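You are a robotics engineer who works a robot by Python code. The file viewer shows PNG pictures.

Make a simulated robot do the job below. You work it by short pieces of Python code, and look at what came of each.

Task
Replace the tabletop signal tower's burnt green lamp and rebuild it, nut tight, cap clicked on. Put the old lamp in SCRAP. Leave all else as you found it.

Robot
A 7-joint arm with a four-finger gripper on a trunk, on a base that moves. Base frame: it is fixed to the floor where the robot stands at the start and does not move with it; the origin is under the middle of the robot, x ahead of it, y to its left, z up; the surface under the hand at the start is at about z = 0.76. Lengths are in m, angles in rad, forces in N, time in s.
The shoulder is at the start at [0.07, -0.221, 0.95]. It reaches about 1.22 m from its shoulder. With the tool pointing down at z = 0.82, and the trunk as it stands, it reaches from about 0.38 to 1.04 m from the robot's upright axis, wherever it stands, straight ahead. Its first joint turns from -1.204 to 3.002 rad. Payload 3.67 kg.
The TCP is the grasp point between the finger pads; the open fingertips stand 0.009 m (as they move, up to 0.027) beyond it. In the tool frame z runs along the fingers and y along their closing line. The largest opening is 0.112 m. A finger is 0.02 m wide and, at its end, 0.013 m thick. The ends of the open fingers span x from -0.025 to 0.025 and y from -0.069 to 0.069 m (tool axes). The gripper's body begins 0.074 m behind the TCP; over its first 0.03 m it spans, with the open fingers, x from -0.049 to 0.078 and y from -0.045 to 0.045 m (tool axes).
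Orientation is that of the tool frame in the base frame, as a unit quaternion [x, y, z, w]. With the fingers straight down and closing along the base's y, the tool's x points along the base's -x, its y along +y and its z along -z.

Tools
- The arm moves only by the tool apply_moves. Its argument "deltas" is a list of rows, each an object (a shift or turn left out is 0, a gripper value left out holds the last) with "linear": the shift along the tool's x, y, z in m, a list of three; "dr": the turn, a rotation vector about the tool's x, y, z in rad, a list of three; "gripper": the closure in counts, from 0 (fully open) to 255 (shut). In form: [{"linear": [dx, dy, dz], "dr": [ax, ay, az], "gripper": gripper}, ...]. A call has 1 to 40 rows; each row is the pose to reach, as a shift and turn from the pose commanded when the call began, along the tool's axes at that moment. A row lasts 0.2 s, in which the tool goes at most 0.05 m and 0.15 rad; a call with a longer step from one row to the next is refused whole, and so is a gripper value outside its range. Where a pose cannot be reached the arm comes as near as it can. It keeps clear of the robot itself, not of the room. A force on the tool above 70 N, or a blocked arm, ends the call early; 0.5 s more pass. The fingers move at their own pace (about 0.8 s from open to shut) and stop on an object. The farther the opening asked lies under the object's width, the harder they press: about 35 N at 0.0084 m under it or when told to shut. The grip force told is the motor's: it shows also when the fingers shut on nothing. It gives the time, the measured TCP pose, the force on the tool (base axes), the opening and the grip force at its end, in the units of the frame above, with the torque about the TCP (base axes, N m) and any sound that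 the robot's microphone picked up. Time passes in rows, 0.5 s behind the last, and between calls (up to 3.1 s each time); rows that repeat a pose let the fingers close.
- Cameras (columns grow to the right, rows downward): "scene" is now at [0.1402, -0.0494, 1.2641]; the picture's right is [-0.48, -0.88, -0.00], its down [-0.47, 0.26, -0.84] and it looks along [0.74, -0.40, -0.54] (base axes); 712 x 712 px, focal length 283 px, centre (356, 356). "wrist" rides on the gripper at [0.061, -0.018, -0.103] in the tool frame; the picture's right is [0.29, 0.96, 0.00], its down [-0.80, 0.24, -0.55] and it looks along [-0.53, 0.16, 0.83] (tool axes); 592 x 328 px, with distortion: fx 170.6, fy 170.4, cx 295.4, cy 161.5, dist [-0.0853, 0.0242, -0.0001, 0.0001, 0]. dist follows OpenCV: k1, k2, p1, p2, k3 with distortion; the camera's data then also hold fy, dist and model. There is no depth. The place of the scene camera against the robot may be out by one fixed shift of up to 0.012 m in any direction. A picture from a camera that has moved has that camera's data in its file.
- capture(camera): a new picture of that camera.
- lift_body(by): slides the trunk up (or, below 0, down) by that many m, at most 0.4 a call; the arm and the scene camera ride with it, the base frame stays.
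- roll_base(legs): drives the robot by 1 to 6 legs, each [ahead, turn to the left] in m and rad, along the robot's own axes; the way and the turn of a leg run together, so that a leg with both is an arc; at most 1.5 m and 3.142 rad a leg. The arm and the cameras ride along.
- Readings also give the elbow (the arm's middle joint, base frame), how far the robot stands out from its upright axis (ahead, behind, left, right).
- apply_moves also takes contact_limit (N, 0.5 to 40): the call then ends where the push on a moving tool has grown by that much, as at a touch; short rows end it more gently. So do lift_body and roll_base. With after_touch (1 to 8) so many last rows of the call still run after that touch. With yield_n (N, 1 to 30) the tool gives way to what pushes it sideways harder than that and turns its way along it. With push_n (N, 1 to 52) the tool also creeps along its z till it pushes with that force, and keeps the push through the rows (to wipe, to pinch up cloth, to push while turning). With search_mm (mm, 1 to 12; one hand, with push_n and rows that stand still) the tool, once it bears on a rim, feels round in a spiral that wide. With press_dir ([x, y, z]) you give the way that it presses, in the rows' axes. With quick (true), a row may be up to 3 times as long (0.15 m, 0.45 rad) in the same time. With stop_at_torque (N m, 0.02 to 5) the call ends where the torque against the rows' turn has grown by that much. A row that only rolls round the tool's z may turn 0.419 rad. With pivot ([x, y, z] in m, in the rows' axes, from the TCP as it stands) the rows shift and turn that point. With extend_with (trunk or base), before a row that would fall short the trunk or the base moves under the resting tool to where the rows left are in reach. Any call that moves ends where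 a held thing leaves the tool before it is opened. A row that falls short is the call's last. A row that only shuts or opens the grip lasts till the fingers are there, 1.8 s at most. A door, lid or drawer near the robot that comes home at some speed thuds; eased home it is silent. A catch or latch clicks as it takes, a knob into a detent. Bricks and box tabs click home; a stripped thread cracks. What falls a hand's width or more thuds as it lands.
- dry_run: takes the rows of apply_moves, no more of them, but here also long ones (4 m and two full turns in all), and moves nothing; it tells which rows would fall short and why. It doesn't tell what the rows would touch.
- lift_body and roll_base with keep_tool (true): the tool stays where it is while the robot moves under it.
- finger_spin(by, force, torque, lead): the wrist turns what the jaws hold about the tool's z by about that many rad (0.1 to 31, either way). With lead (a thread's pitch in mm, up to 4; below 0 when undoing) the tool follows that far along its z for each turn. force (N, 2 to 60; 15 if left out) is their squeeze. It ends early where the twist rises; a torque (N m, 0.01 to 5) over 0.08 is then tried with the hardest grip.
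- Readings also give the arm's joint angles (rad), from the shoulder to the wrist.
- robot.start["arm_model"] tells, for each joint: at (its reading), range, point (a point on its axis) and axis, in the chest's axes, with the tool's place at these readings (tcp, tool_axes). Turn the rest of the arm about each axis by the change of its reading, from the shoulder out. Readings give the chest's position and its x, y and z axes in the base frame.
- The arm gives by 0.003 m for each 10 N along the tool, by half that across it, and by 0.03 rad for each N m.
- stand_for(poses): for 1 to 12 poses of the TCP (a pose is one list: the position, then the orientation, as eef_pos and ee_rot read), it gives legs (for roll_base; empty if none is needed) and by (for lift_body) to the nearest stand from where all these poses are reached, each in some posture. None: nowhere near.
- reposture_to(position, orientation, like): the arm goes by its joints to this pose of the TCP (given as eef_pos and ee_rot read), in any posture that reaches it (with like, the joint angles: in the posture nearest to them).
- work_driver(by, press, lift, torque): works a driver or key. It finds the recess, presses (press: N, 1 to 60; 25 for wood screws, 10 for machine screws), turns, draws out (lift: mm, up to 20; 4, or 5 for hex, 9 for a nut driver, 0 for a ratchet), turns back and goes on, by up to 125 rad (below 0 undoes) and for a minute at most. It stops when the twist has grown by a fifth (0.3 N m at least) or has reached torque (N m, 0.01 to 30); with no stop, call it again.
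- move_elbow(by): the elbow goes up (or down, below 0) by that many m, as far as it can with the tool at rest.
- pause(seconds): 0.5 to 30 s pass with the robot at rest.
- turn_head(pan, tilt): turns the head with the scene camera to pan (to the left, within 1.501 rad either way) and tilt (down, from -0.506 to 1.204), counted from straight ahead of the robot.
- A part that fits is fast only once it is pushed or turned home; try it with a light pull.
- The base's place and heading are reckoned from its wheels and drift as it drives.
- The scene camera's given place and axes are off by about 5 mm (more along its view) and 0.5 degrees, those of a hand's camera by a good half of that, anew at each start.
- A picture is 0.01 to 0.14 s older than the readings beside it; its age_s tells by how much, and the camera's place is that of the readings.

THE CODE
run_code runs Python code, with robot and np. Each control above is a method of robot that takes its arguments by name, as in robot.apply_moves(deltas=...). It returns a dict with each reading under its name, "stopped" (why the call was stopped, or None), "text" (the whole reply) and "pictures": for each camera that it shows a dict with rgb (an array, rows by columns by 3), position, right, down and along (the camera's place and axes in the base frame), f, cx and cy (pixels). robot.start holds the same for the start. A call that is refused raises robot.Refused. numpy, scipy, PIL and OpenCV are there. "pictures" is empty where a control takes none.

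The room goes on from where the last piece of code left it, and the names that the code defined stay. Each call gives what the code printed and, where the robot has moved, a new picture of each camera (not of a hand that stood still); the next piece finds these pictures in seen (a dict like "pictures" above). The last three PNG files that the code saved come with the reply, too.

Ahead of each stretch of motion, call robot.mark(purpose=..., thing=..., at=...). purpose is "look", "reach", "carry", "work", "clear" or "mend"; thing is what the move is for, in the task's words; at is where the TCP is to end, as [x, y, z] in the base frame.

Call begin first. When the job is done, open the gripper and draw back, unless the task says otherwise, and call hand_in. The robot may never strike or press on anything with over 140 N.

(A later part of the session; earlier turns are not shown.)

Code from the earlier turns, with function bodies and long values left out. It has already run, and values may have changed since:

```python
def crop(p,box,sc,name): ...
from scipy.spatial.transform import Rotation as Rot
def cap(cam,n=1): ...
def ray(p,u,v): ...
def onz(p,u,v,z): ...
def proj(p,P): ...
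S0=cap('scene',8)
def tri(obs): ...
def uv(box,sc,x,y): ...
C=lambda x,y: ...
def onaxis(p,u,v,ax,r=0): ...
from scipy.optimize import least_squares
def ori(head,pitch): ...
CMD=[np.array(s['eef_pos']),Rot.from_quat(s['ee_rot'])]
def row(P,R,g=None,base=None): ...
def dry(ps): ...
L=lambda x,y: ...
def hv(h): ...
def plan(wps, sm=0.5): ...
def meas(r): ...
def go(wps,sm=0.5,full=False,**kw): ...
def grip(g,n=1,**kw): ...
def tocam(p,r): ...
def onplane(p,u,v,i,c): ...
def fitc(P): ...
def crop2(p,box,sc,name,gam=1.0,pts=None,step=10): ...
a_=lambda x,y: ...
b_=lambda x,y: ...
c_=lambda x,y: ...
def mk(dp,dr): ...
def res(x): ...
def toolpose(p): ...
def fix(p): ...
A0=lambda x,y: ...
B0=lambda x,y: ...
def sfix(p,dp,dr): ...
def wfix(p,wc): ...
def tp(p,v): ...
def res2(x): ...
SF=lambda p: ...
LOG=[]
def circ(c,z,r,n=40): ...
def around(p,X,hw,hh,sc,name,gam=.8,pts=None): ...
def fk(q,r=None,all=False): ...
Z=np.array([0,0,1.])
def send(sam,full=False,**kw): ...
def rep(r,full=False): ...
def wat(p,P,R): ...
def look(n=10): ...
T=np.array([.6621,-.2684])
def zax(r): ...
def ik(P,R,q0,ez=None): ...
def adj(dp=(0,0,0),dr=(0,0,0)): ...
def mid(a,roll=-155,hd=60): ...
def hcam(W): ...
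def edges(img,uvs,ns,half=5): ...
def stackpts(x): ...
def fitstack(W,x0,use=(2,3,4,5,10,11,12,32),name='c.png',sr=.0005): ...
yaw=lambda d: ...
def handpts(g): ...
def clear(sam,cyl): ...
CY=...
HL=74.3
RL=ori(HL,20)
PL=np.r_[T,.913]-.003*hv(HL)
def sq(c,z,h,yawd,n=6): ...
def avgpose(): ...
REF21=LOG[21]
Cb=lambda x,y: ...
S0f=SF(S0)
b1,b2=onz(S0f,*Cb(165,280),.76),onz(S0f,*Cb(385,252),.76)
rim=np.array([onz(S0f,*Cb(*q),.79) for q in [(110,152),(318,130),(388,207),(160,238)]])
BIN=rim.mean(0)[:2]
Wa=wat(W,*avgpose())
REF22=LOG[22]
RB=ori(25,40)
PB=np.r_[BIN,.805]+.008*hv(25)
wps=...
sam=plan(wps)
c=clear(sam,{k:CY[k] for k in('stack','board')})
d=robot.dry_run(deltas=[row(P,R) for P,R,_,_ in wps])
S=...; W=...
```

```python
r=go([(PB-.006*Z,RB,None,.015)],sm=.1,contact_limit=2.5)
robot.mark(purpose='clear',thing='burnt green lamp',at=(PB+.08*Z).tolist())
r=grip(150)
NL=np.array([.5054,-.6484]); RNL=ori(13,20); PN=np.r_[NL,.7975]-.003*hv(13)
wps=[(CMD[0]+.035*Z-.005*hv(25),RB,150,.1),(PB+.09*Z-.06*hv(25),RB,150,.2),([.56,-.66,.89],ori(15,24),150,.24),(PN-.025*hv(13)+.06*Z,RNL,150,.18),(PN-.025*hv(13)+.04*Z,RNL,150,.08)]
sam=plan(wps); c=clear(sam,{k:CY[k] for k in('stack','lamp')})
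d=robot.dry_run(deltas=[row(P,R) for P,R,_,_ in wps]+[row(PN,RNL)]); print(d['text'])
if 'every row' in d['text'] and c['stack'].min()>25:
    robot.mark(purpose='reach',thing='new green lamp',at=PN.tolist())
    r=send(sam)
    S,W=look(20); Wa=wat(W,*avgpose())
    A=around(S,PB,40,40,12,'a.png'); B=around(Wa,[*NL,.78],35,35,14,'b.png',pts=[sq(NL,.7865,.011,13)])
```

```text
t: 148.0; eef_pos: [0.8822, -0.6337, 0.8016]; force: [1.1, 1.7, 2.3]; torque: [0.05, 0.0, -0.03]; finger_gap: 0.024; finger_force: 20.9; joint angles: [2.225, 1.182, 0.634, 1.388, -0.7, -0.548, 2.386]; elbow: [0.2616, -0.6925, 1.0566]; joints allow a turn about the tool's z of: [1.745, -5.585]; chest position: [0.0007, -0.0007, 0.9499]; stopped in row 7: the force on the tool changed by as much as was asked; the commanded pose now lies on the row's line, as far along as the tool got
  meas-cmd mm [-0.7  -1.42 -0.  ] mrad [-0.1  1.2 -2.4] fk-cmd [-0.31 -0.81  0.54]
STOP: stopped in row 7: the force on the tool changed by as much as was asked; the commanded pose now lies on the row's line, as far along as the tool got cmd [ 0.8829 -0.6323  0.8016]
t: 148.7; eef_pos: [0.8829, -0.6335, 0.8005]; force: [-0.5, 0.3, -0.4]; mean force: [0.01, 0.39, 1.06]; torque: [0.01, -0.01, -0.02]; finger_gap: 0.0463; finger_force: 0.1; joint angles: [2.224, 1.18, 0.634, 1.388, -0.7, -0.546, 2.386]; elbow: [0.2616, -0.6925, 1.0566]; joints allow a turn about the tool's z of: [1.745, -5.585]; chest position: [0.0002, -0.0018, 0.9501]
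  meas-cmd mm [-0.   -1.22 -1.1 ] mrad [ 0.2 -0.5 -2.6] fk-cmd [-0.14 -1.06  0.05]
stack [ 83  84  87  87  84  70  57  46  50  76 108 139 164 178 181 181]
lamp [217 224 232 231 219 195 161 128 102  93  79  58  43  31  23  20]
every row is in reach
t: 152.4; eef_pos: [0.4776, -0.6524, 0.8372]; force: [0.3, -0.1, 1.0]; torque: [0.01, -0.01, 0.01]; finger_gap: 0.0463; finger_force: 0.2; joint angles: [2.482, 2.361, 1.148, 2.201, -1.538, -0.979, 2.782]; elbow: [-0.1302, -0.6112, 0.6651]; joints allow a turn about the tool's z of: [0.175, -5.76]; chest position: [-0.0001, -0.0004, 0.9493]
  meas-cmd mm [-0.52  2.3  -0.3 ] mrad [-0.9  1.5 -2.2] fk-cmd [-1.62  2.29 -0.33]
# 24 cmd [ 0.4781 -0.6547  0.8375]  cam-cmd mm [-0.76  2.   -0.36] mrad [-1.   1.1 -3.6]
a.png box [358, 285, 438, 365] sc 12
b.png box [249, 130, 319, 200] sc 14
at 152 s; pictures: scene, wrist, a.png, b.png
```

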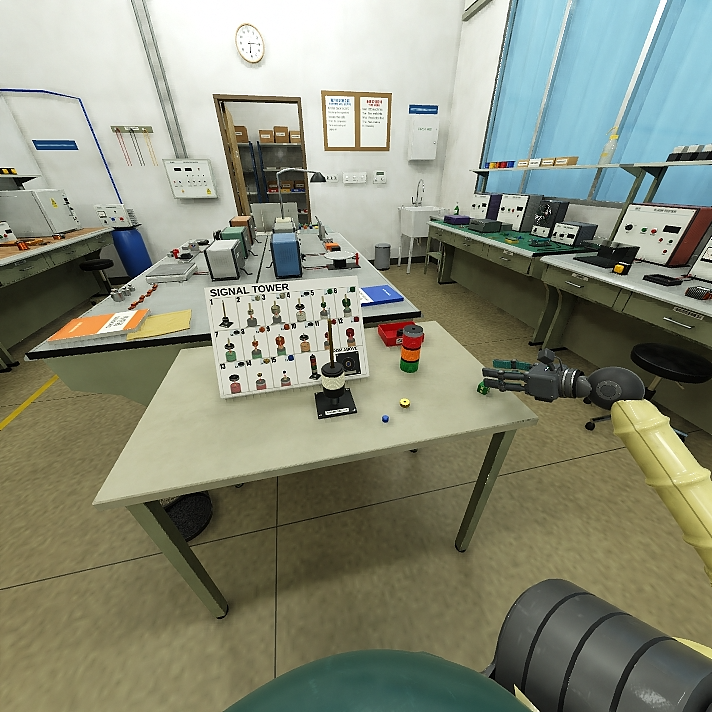

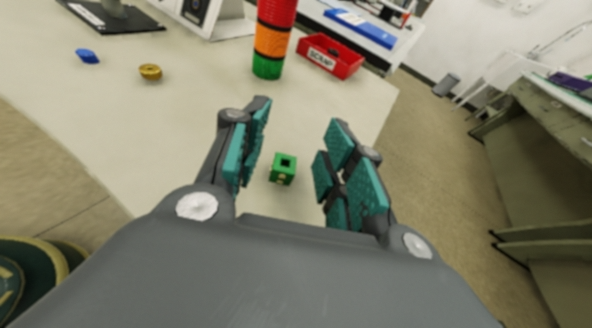

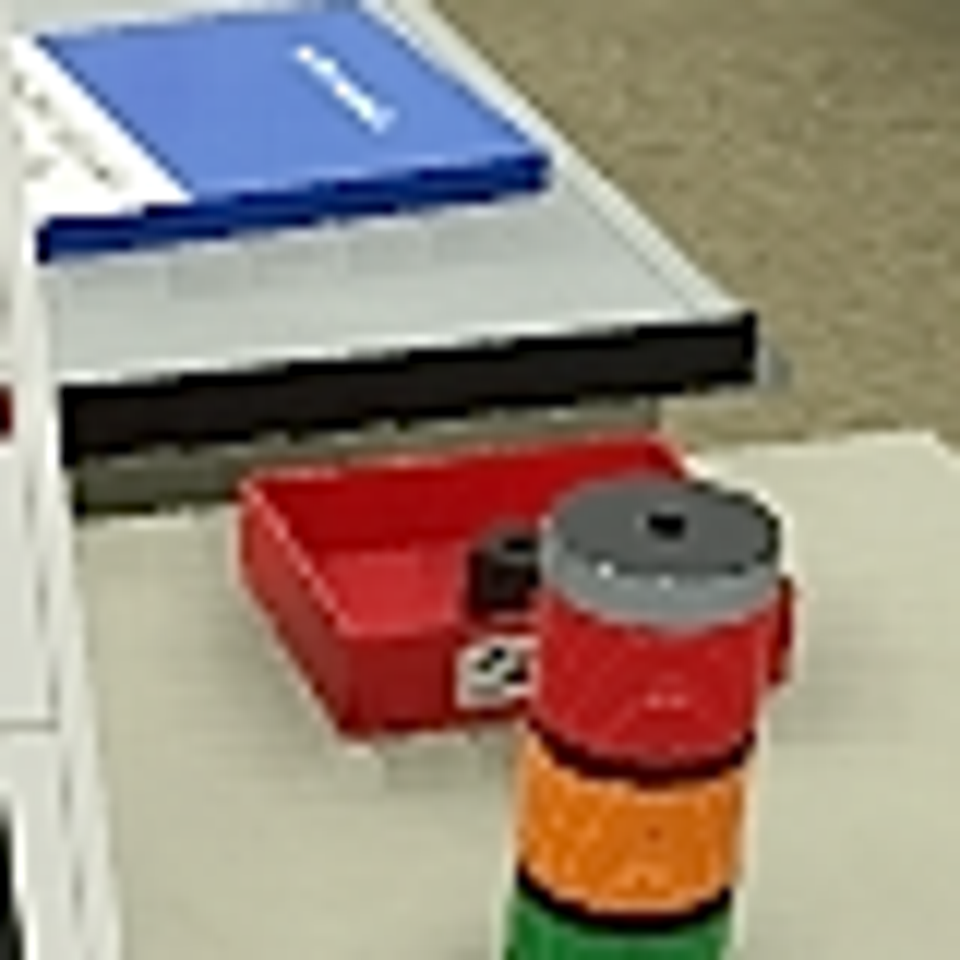

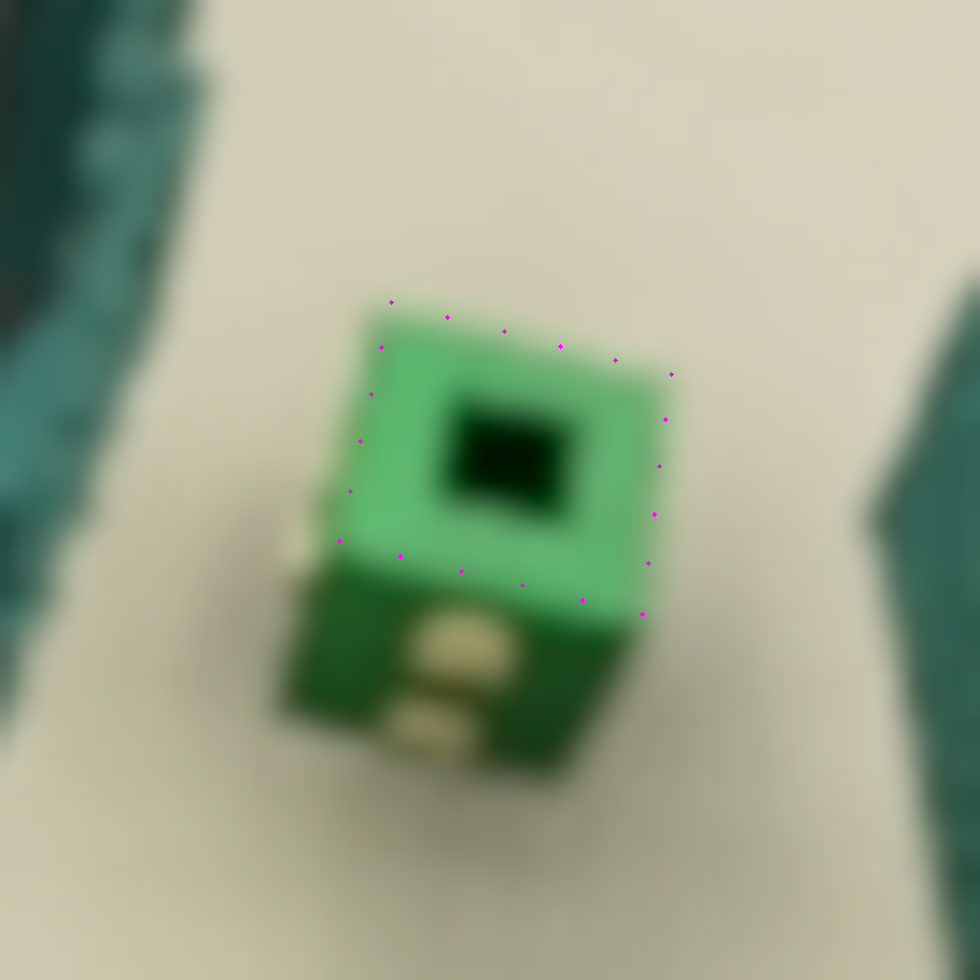

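```python
c=onz(Wa,*B(508,462),.7862); print(c); NL=c[:2]; PN=np.r_[NL,.7975]-.003*hv(13)
r=go([(PN+.012*Z,RNL,160,.08),(PN,RNL,172,.03)],sm=.4)
S,W=look(20); Hc=hcam(W)
B=around(Hc,[.003,0,-.018],50,50,10,'b.png',.6,pts=[sq([.003,0],-.011,.011,0)])
```

```text
[ 0.5048 -0.6484  0.7862]
t: 154.2; eef_pos: [0.5011, -0.649, 0.7978]; force: [1.1, -0.8, 0.4]; torque: [0.01, -0.01, 0.02]; finger_gap: 0.0361; finger_force: 0.1; joint angles: [2.505, 2.37, 1.04, 2.176, -1.581, -0.909, 2.744]; elbow: [-0.1244, -0.6032, 0.6574]; joints allow a turn about the tool's z of: [0.175, -5.76]; chest position: [-0.0001, -0.0003, 0.9495]
  meas-cmd mm [-0.74  0.03  0.3 ] mrad [-2.5 -3.1 -6.1] fk-cmd [-1.04  1.43  0.16]
# 25 cmd [ 0.5018 -0.649   0.7975]  cam-cmd mm [ 0.07  1.08 -0.28] mrad [-1.3 -5.  -3.8]
b.png box [238, 114, 338, 214] sc 10
at 154 s; pictures: scene, wrist, b.png
```

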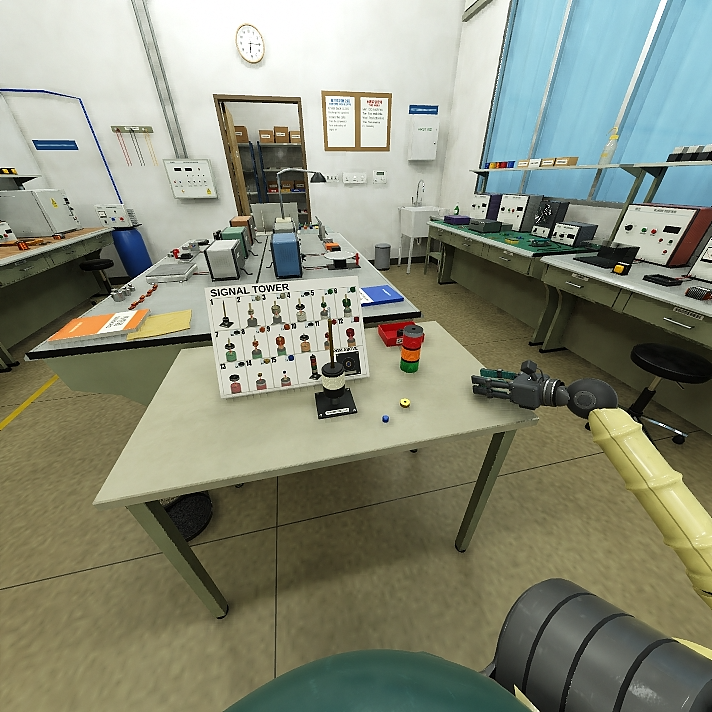

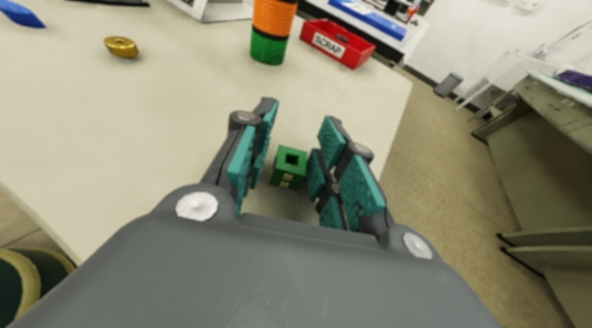

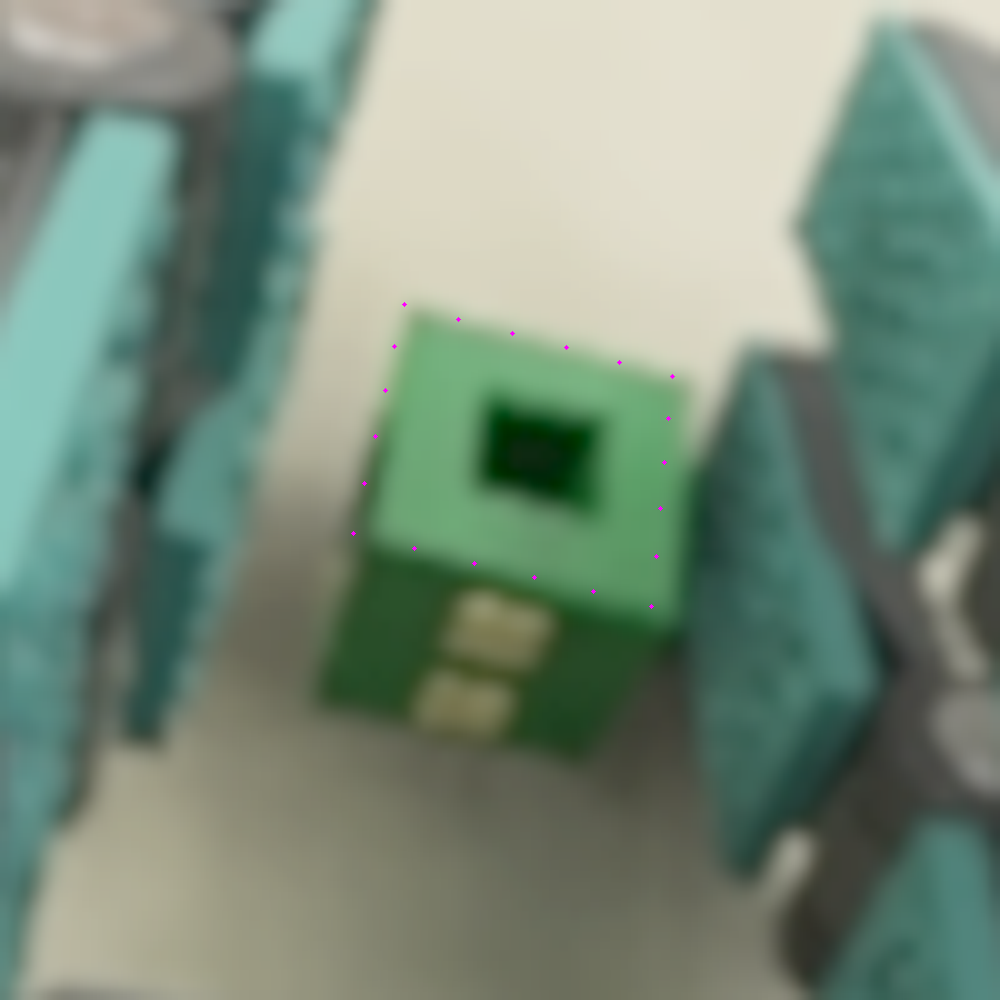

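```python
P=PN+RNL.apply([0,.0008,0])
r=send([(P,RNL,g) for g in (190,205,216,216)])
S,W=look(20); Hc=hcam(W)
B=around(Hc,[.003,0,-.018],50,50,10,'b.png',.6,pts=[sq([.003,0],-.011,.011,0)])
B=around(hcam(REF22[1]),[.003,0,-.018],50,50,10,'a.png',.5,pts=[sq([.003,0],-.011,.011,0)])
wps=[(P+.04*Z,RNL,None,.1),([.54,-.60,1.0],ori(30,20),None,.22),([.62,-.40,1.10],ori(62,20),None,.22),(PL+.19*Z,RL,None,.15),(PL+.17*Z,RL,None,.04)]
sam=plan(wps); c=clear(sam,{k:CY[k] for k in('stack','rod')})
d=robot.dry_run(deltas=[row(P,R) for P,R,_,_ in wps]+[row(PL,RL)]); print(d['text'])
```

```text
t: 155.6; eef_pos: [0.5022, -0.6495, 0.7958]; force: [-0.4, -0.7, 1.0]; mean force: [-0.03, -0.02, 0.1]; torque: [0.0, 0.01, 0.02]; finger_gap: 0.0238; finger_force: 20.8; joint angles: [2.505, 2.368, 1.038, 2.173, -1.58, -0.908, 2.744]; elbow: [-0.124, -0.6064, 0.6567]; joints allow a turn about the tool's z of: [0.175, -5.76]; chest position: [-0.0001, -0.0002, 0.9495]
  meas-cmd mm [ 0.18  0.31 -1.7 ] mrad [-0.4 -2.9 -2.2] fk-cmd [-0.31  1.59 -0.54]
# 26 cmd [ 0.502  -0.6498  0.7975]  cam-cmd mm [-0.08  0.92  0.49] mrad [-0.7 -2.  -1.3]
b.png box [238, 114, 338, 214] sc 10
a.png box [238, 114, 338, 214] sc 10
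stack [159 159 158 151 142 140 138 132 128 134 151 175 187 194 200 209 218 222
 221 215 211 210]
rod [372 372 370 361 348 333 315 290 255 218 184 153 126 100  74  52  37  33
  30  24  20  19]
every row is in reach
at 156 s; pictures: scene, wrist, b.png, a.png
```

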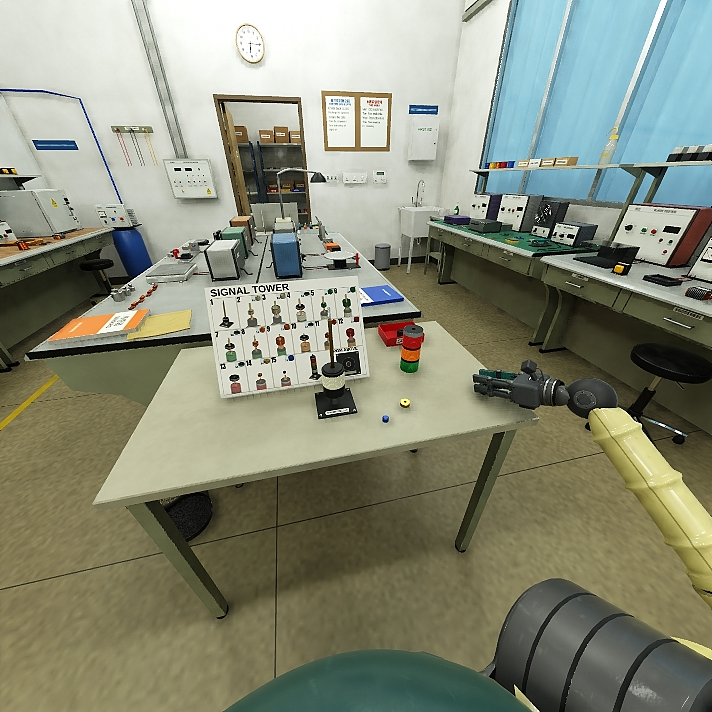

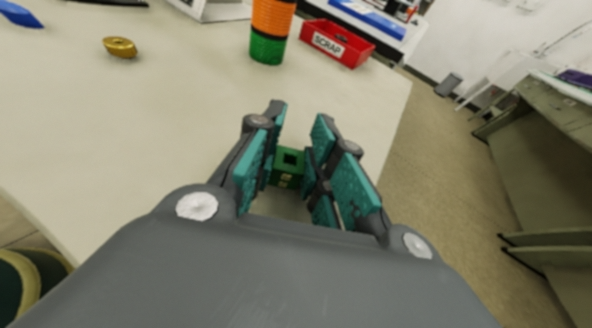

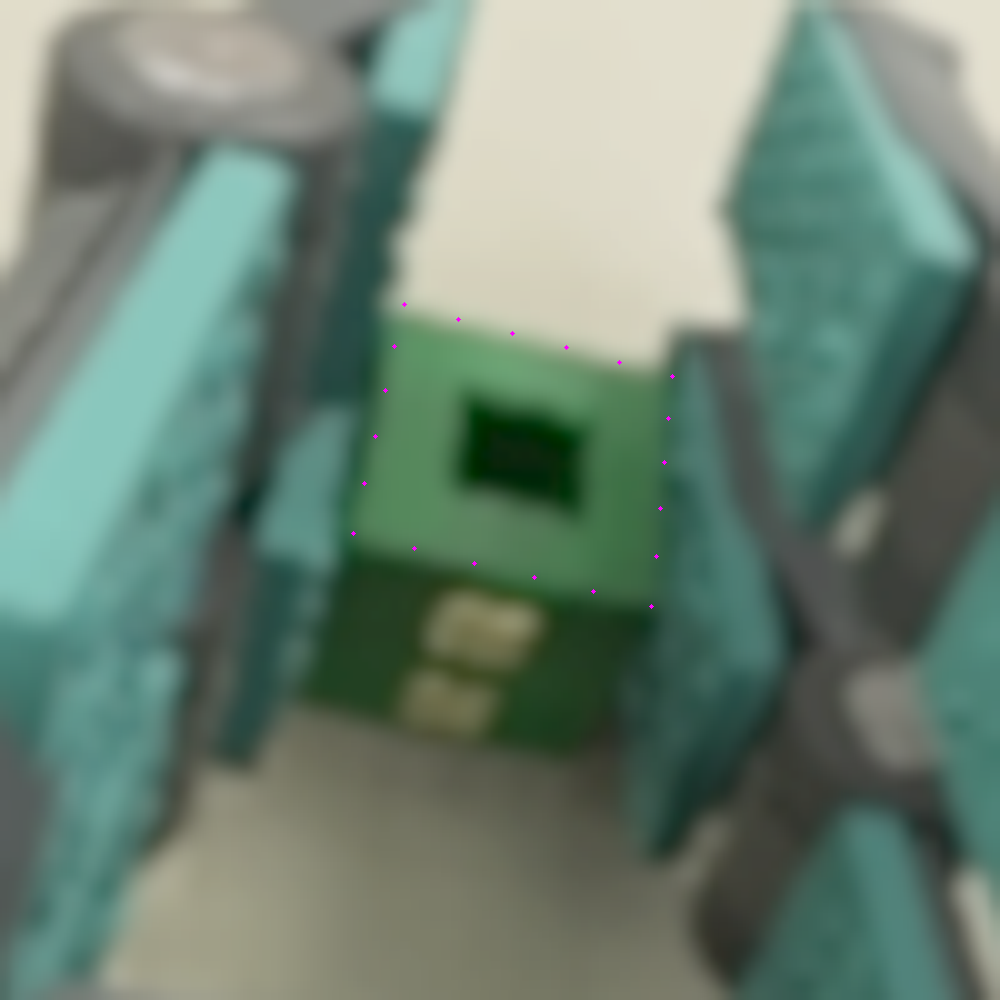

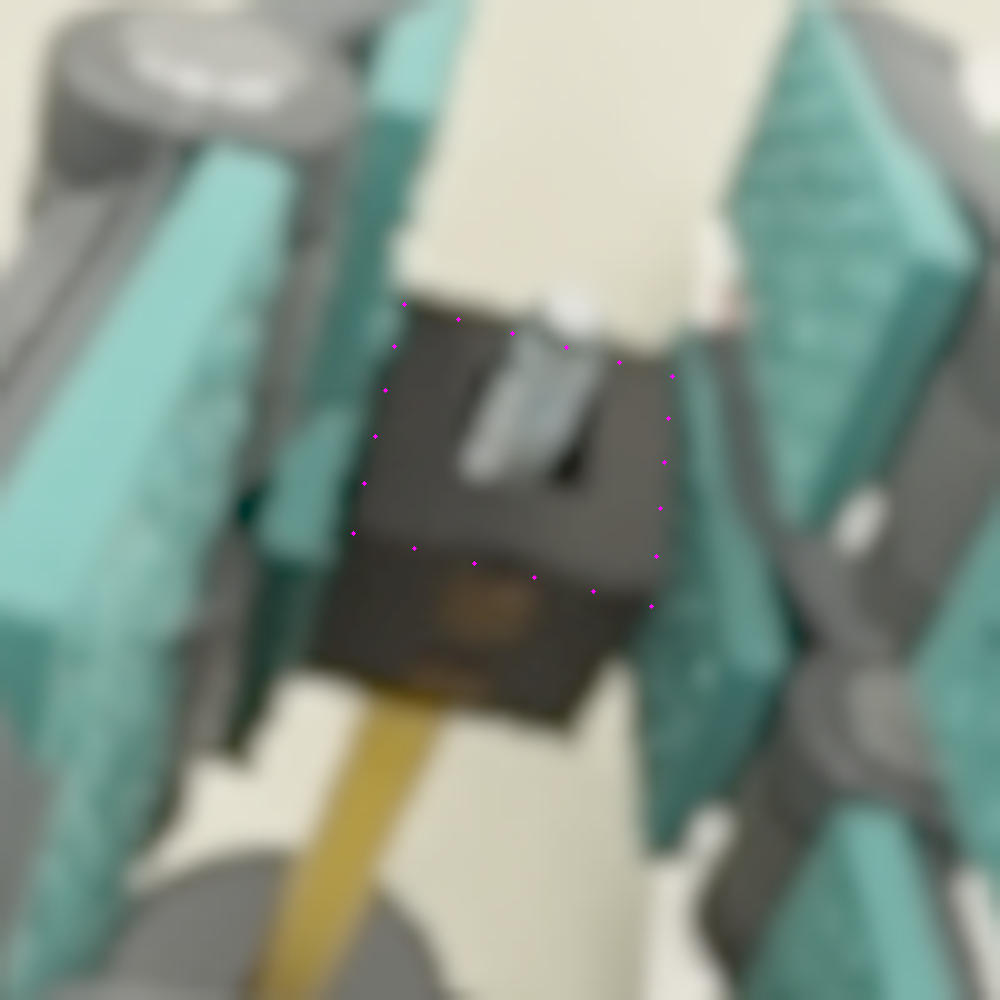

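```python
robot.mark(purpose='carry',thing='new green lamp',at=PL.tolist())
r=send(sam)
S,W=look(20); Wa=wat(W,*avgpose()); Hc=hcam(W)
def rodpts(cam,z0=.88,z1=1.0,rad=.004):
    d=np.r_[T,0]-cam['position']; n=np.cross(Z,d); n/=np.linalg.norm(n)
    return np.array([np.r_[T,z]+sg*rad*n for z in np.linspace(z0,z1,9) for sg in(-1,1)])
B=around(Wa,[*T,1.03],50,50,10,'b.png',.6,pts=[sq(T,CMD[0][2]-.011,.011,HL),rodpts(Wa)]); A=around(S,[*T,1.04],30,30,16,'a.png',.6)
```

```text
t: 160.3; eef_pos: [0.6604, -0.2698, 1.0817]; force: [0.4, -0.2, -0.5]; torque: [0.0, -0.01, 0.01]; finger_gap: 0.0238; finger_force: 20.8; joint angles: [2.473, 1.283, 0.946, 1.944, -0.337, -0.841, 2.14]; elbow: [0.1941, -0.7144, 1.0738]; joints allow a turn about the tool's z of: [1.396, -5.411]; chest position: [0.0002, -0.0004, 0.9488]
  meas-cmd mm [-0.89  1.49 -1.3 ] mrad [-0.1  0.4 -1.2] fk-cmd [ 0.11  1.   -2.78]
# 27 cmd [ 0.6613 -0.2713  1.083 ]  cam-cmd mm [-1.05  1.21 -2.28] mrad [-0.6 -1.  -2. ]
b.png box [230, 134, 330, 234] sc 10
a.png box [298, 274, 358, 334] sc 16
at 160 s; pictures: scene, wrist, b.png, a.png
```

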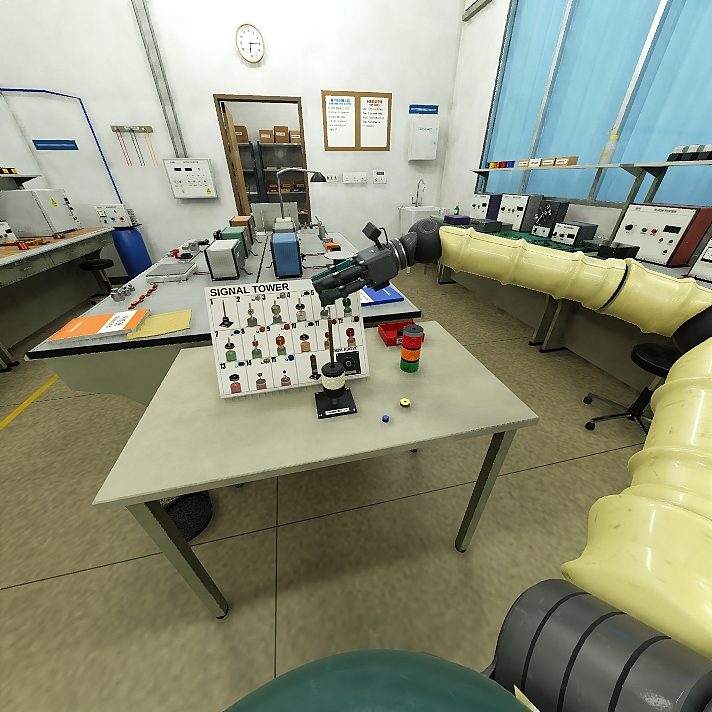

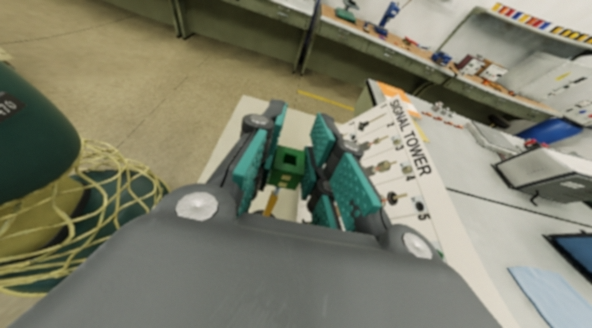

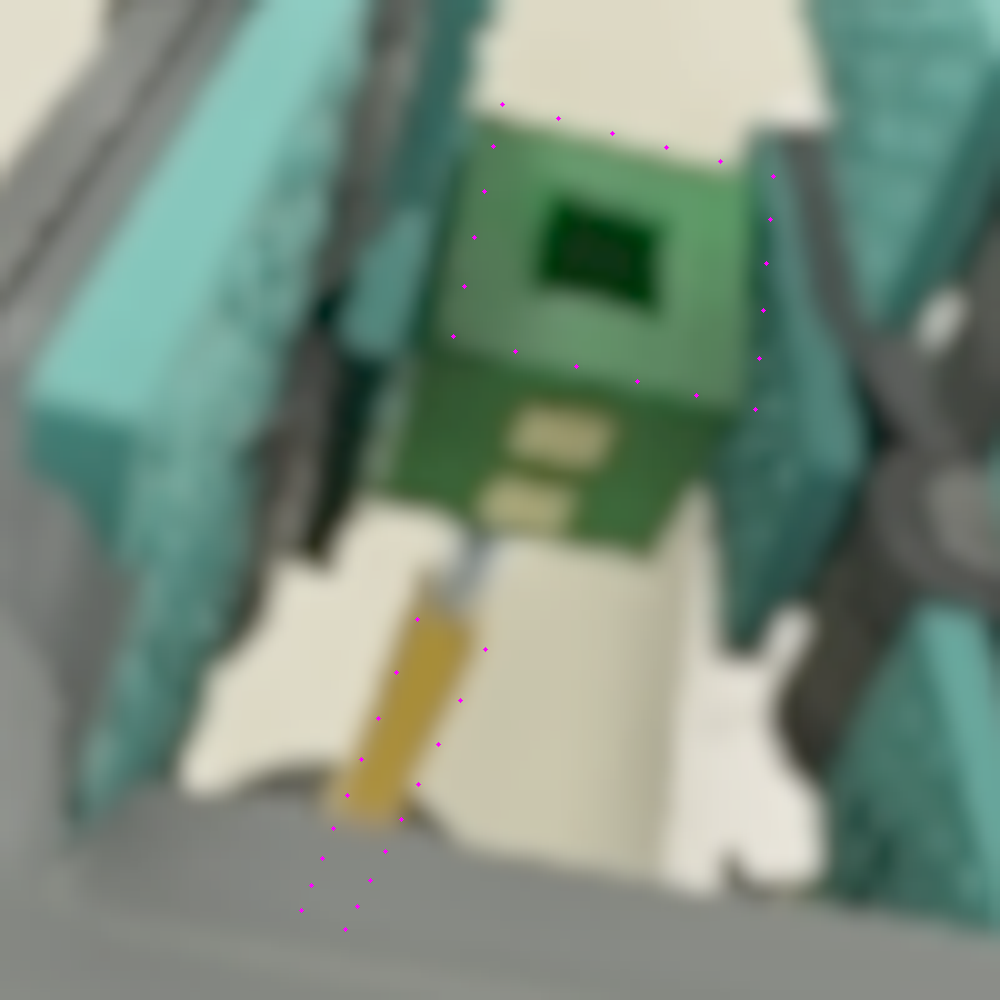

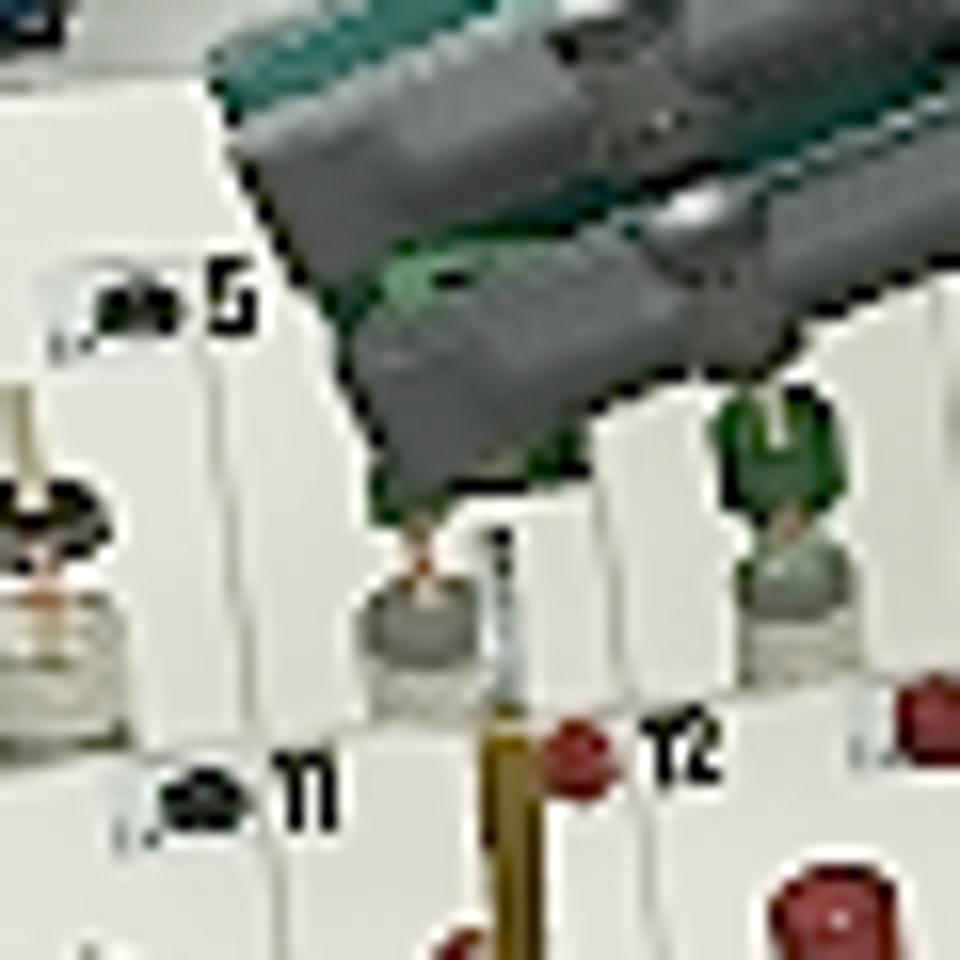

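```python
PL2=PL-.0003*hv(HL)
r=go([(PL2+.162*Z,RL,None,.015),(PL2+.136*Z,RL,None,.02)],sm=.2,contact_limit=3)
S,W=look(20); Hc=hcam(W)
def hrod(f,l,z0,z1,rad=.004):
    d=np.array([f,l,0])-Hc['position']; n=np.cross(Z,d); n/=np.linalg.norm(n)
    return np.array([np.array([f,l,z])+sg*rad*n for z in np.linspace(z0,z1,9) for sg in(-1,1)])
def fitrod(W,f,z0,z1):
    C=hcam(W); img=W['rgb'].astype(float); l=0
    for it in range(2):
        P=hrod(f,l,z0,z1); u=proj(C,P); d=proj(C,P+.0005*Z)-u; n=np.c_[d[:,1],-d[:,0]]/np.linalg.norm(d,axis=1)[:,None]
        e=edges(img,u,n,2.8)[:,0]; k=((proj(C,P+[0,.001,0])-u)*n).sum(1); dl=(e/k).reshape(-1,2); l+=np.nanmedian(dl.mean(1))/1000
    print('rod left mm',round(l*1000,2),dl.mean(1).round(2),'width err',np.nanmedian(dl[:,1]-dl[:,0]).round(2)); return l
l=fitrod(W,.003,-.11,-.065); fitrod(REF22[1],.003,-.11,-.065); fitrod(REF21[1],.003,.025,.06); print(onz(Hc,*uv((238,114),10,522,455),-.011))
B=around(Hc,[.003,0,-.03],50,50,10,'b.png',.6,pts=[sq([.003,0],-.011,.011,0),hrod(.003,l,-.11,-.065)]); A=around(S,[*T,1.02],30,30,16,'a.png',.6)
```

```text
t: 162.9; eef_pos: [0.6606, -0.2705, 1.0481]; force: [0.1, -0.5, 0.1]; torque: [-0.02, -0.01, -0.02]; finger_gap: 0.0238; finger_force: 20.8; joint angles: [2.447, 1.302, 0.92, 1.97, -0.344, -0.813, 2.094]; elbow: [0.1916, -0.7179, 1.0626]; joints allow a turn about the tool's z of: [2.094, -5.236]; chest position: [0.0, -0.0004, 0.9488]
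  meas-cmd mm [-0.61  1.08 -0.9 ] mrad [-2.3 -1.3 -0.8] fk-cmd [-0.17  0.35 -2.11]
# 28 cmd [ 0.6612 -0.2716  1.049 ]  cam-cmd mm [-0.57 -0.23 -0.16] mrad [-1.3 -2.8 -1.1]
rod left mm -0.18 [-0.06 -0.01  0.06  0.05 -0.   -0.   -0.   -0.   -0.  ] width err 0.61
rod left mm 0.42 [-0.13  0.05  0.11 -0.18  0.11  0.05  0.1   0.05 -0.05] width err 0.67
rod left mm -0.01 [-0.01  0.08 -0.03 -0.3  -0.18  0.05  0.07  0.04 -0.29] width err 0.82
[ 0.0025 -0.     -0.011 ]
b.png box [234, 121, 334, 221] sc 10
a.png box [298, 282, 358, 342] sc 16
at 163 s; pictures: scene, wrist, b.png, a.png
```

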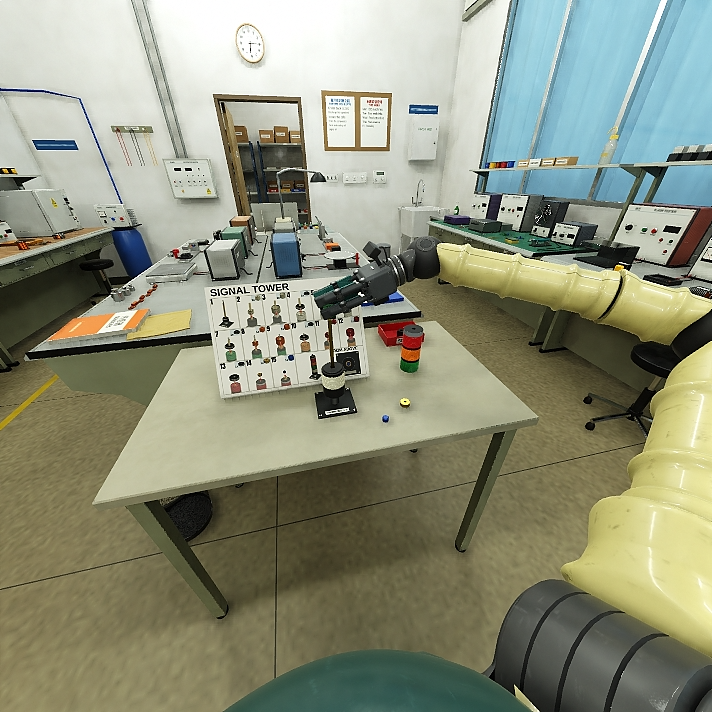

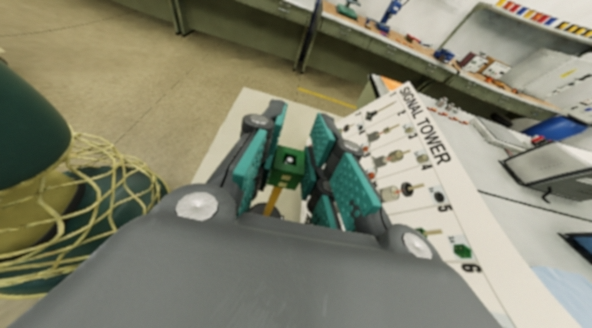

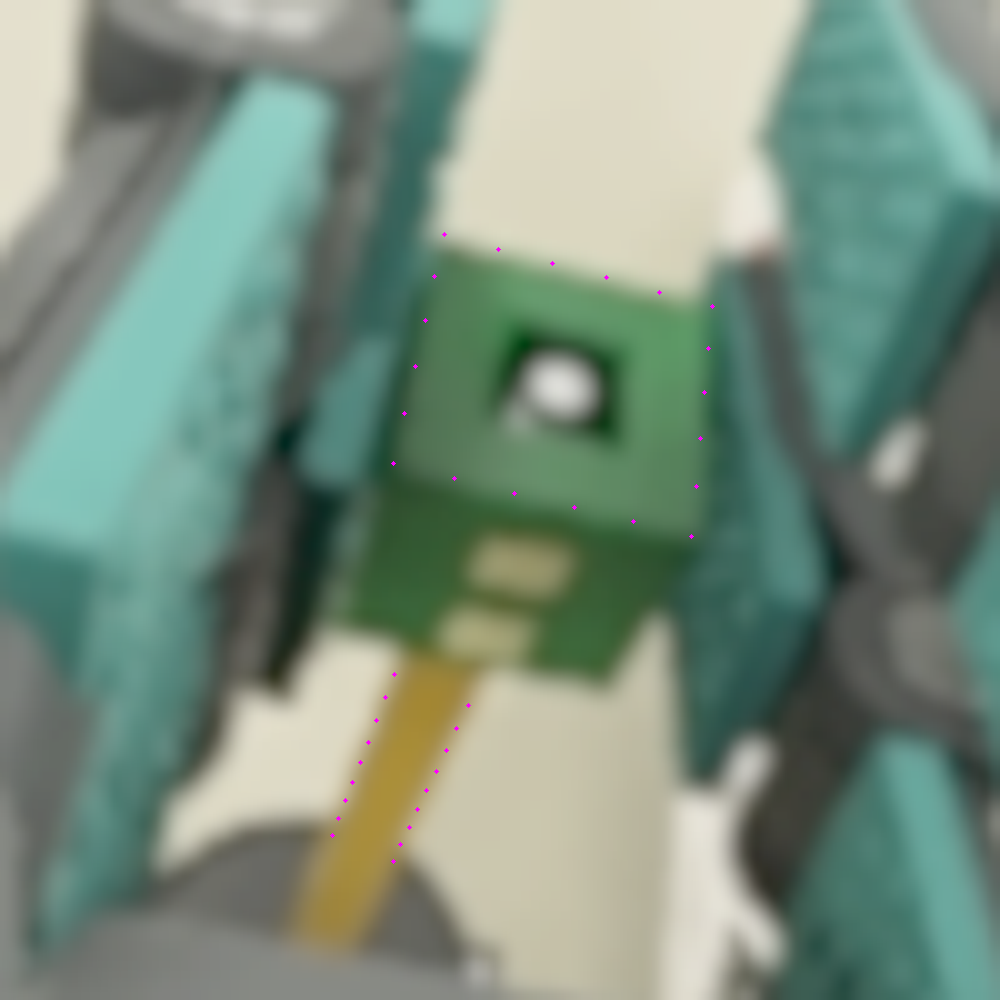

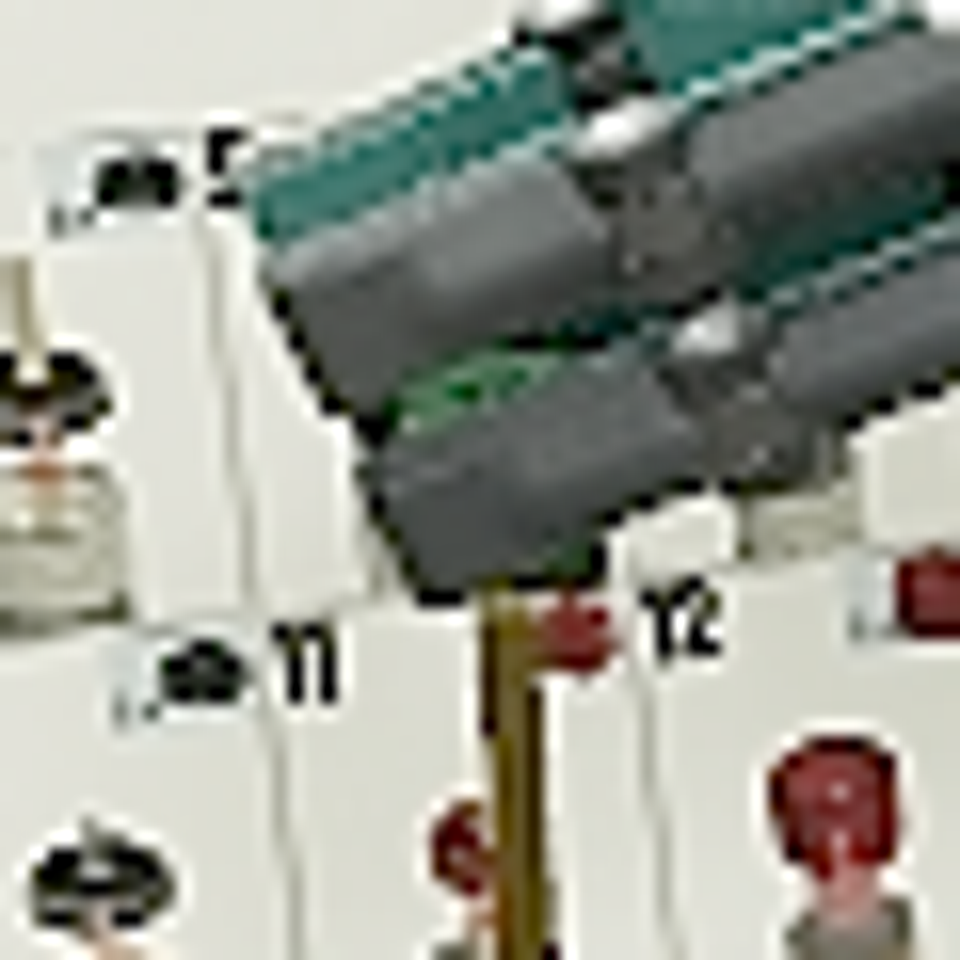

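```python
for z in(-.0135,-.0145,-.0155): print('tip',onz(Hc,*B(558,385),z))
for z in(.003,.004): print('tip22',onz(Hc,*uv((238,114),10,570,312),z))
def lampfit(obs):
    def f(x):
        Rr=Rot.from_rotvec([0,x[3],0]); h=x[4]; out=[]
        for v,u in obs: out+=list((proj(Hc,x[:3]+Rr.apply([v[0]*h,v[1]*h,v[2]*x[5]]))[0]-u)/.4)
        return np.r_[out,(h-.011)/.0002,(x[5]-.026)/.001,x[3]/.03,(x[2]+.011)/.001]
    o=least_squares(f,[.003,0,-.011,0,.011,.026],x_scale=.001); print(o.x,o.fun.round(1))
lampfit([((1,1,0),B(437,246)),((1,-1,0),B(712,310)),((-1,1,0),B(392,470)),((-1,-1,0),B(695,545)),((-1,1,-1),B(338,622)),((-1,-1,-1),B(608,688))])
```

```text
tip [ 0.0043 -0.0001 -0.0135]
tip [ 0.0051 -0.0003 -0.0145]
tip [ 0.0059 -0.0004 -0.0155]
tip22 [0.0047 0.0004 0.003 ]
tip22 [0.0038 0.0006 0.004 ]
[ 0.0025 -0.0001 -0.0112  0.0028  0.0111  0.0238] [ 1.2 -1.6  0.1  0.3 -0.3  0.3 -0.7 -0.2  0.8  1.4 -1.  -0.2  0.6 -2.2
  0.1 -0.2]
at 163 s; pictures: none, as the robot has not moved
```

```python
PL2=PL+.0005*hv(HL)
r=go([(PL2+.134*Z,RL,None,.01),(PL2+.125*Z,RL,None,.015),(PL2+.008*Z,RL,None,.025),(PL2-.004*Z,RL,None,.01)],sm=.2,contact_limit=4)
S,W=look(20); Hc=hcam(W)
B=around(Hc,[.003,0,-.02],50,50,10,'b.png',.6,pts=[sq([.003,0],-.011,.011,0)]); A=around(S,CMD[0],40,40,12,'a.png',.6)
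```

```text
t: 167.4; eef_pos: [0.6608, -0.2699, 0.9718]; force: [0.1, -0.7, 0.0]; torque: [0.04, -0.02, 0.0]; finger_gap: 0.0238; finger_force: 20.6; joint angles: [2.368, 1.328, 0.869, 2.014, -0.34, -0.745, 1.974]; elbow: [0.193, -0.7209, 1.0418]; joints allow a turn about the tool's z of: [2.269, -5.236]; chest position: [-0.0006, -0.0001, 0.9492]; stopped in row 20: the force on the tool changed by as much as was asked; the commanded pose now lies on the row's line, as far along as the tool got
  meas-cmd mm [-0.62  0.91  0.  ] mrad [-1.3 -2.6 -1.5] fk-cmd [-0.66  1.81 -0.96]
STOP: stopped in row 20: the force on the tool changed by as much as was asked; the commanded pose now lies on the row's line, as far along as the tool got cmd [ 0.6614 -0.2708  0.9718]
# 29 cmd [ 0.6614 -0.2708  0.9718]  cam-cmd mm [-1.3  -0.41 -0.35] mrad [-1.8 -1.3 -2.8]
b.png box [237, 115, 337, 215] sc 10
a.png box [291, 292, 371, 372] sc 12
at 167 s; pictures: scene, wrist, b.png, a.png
```

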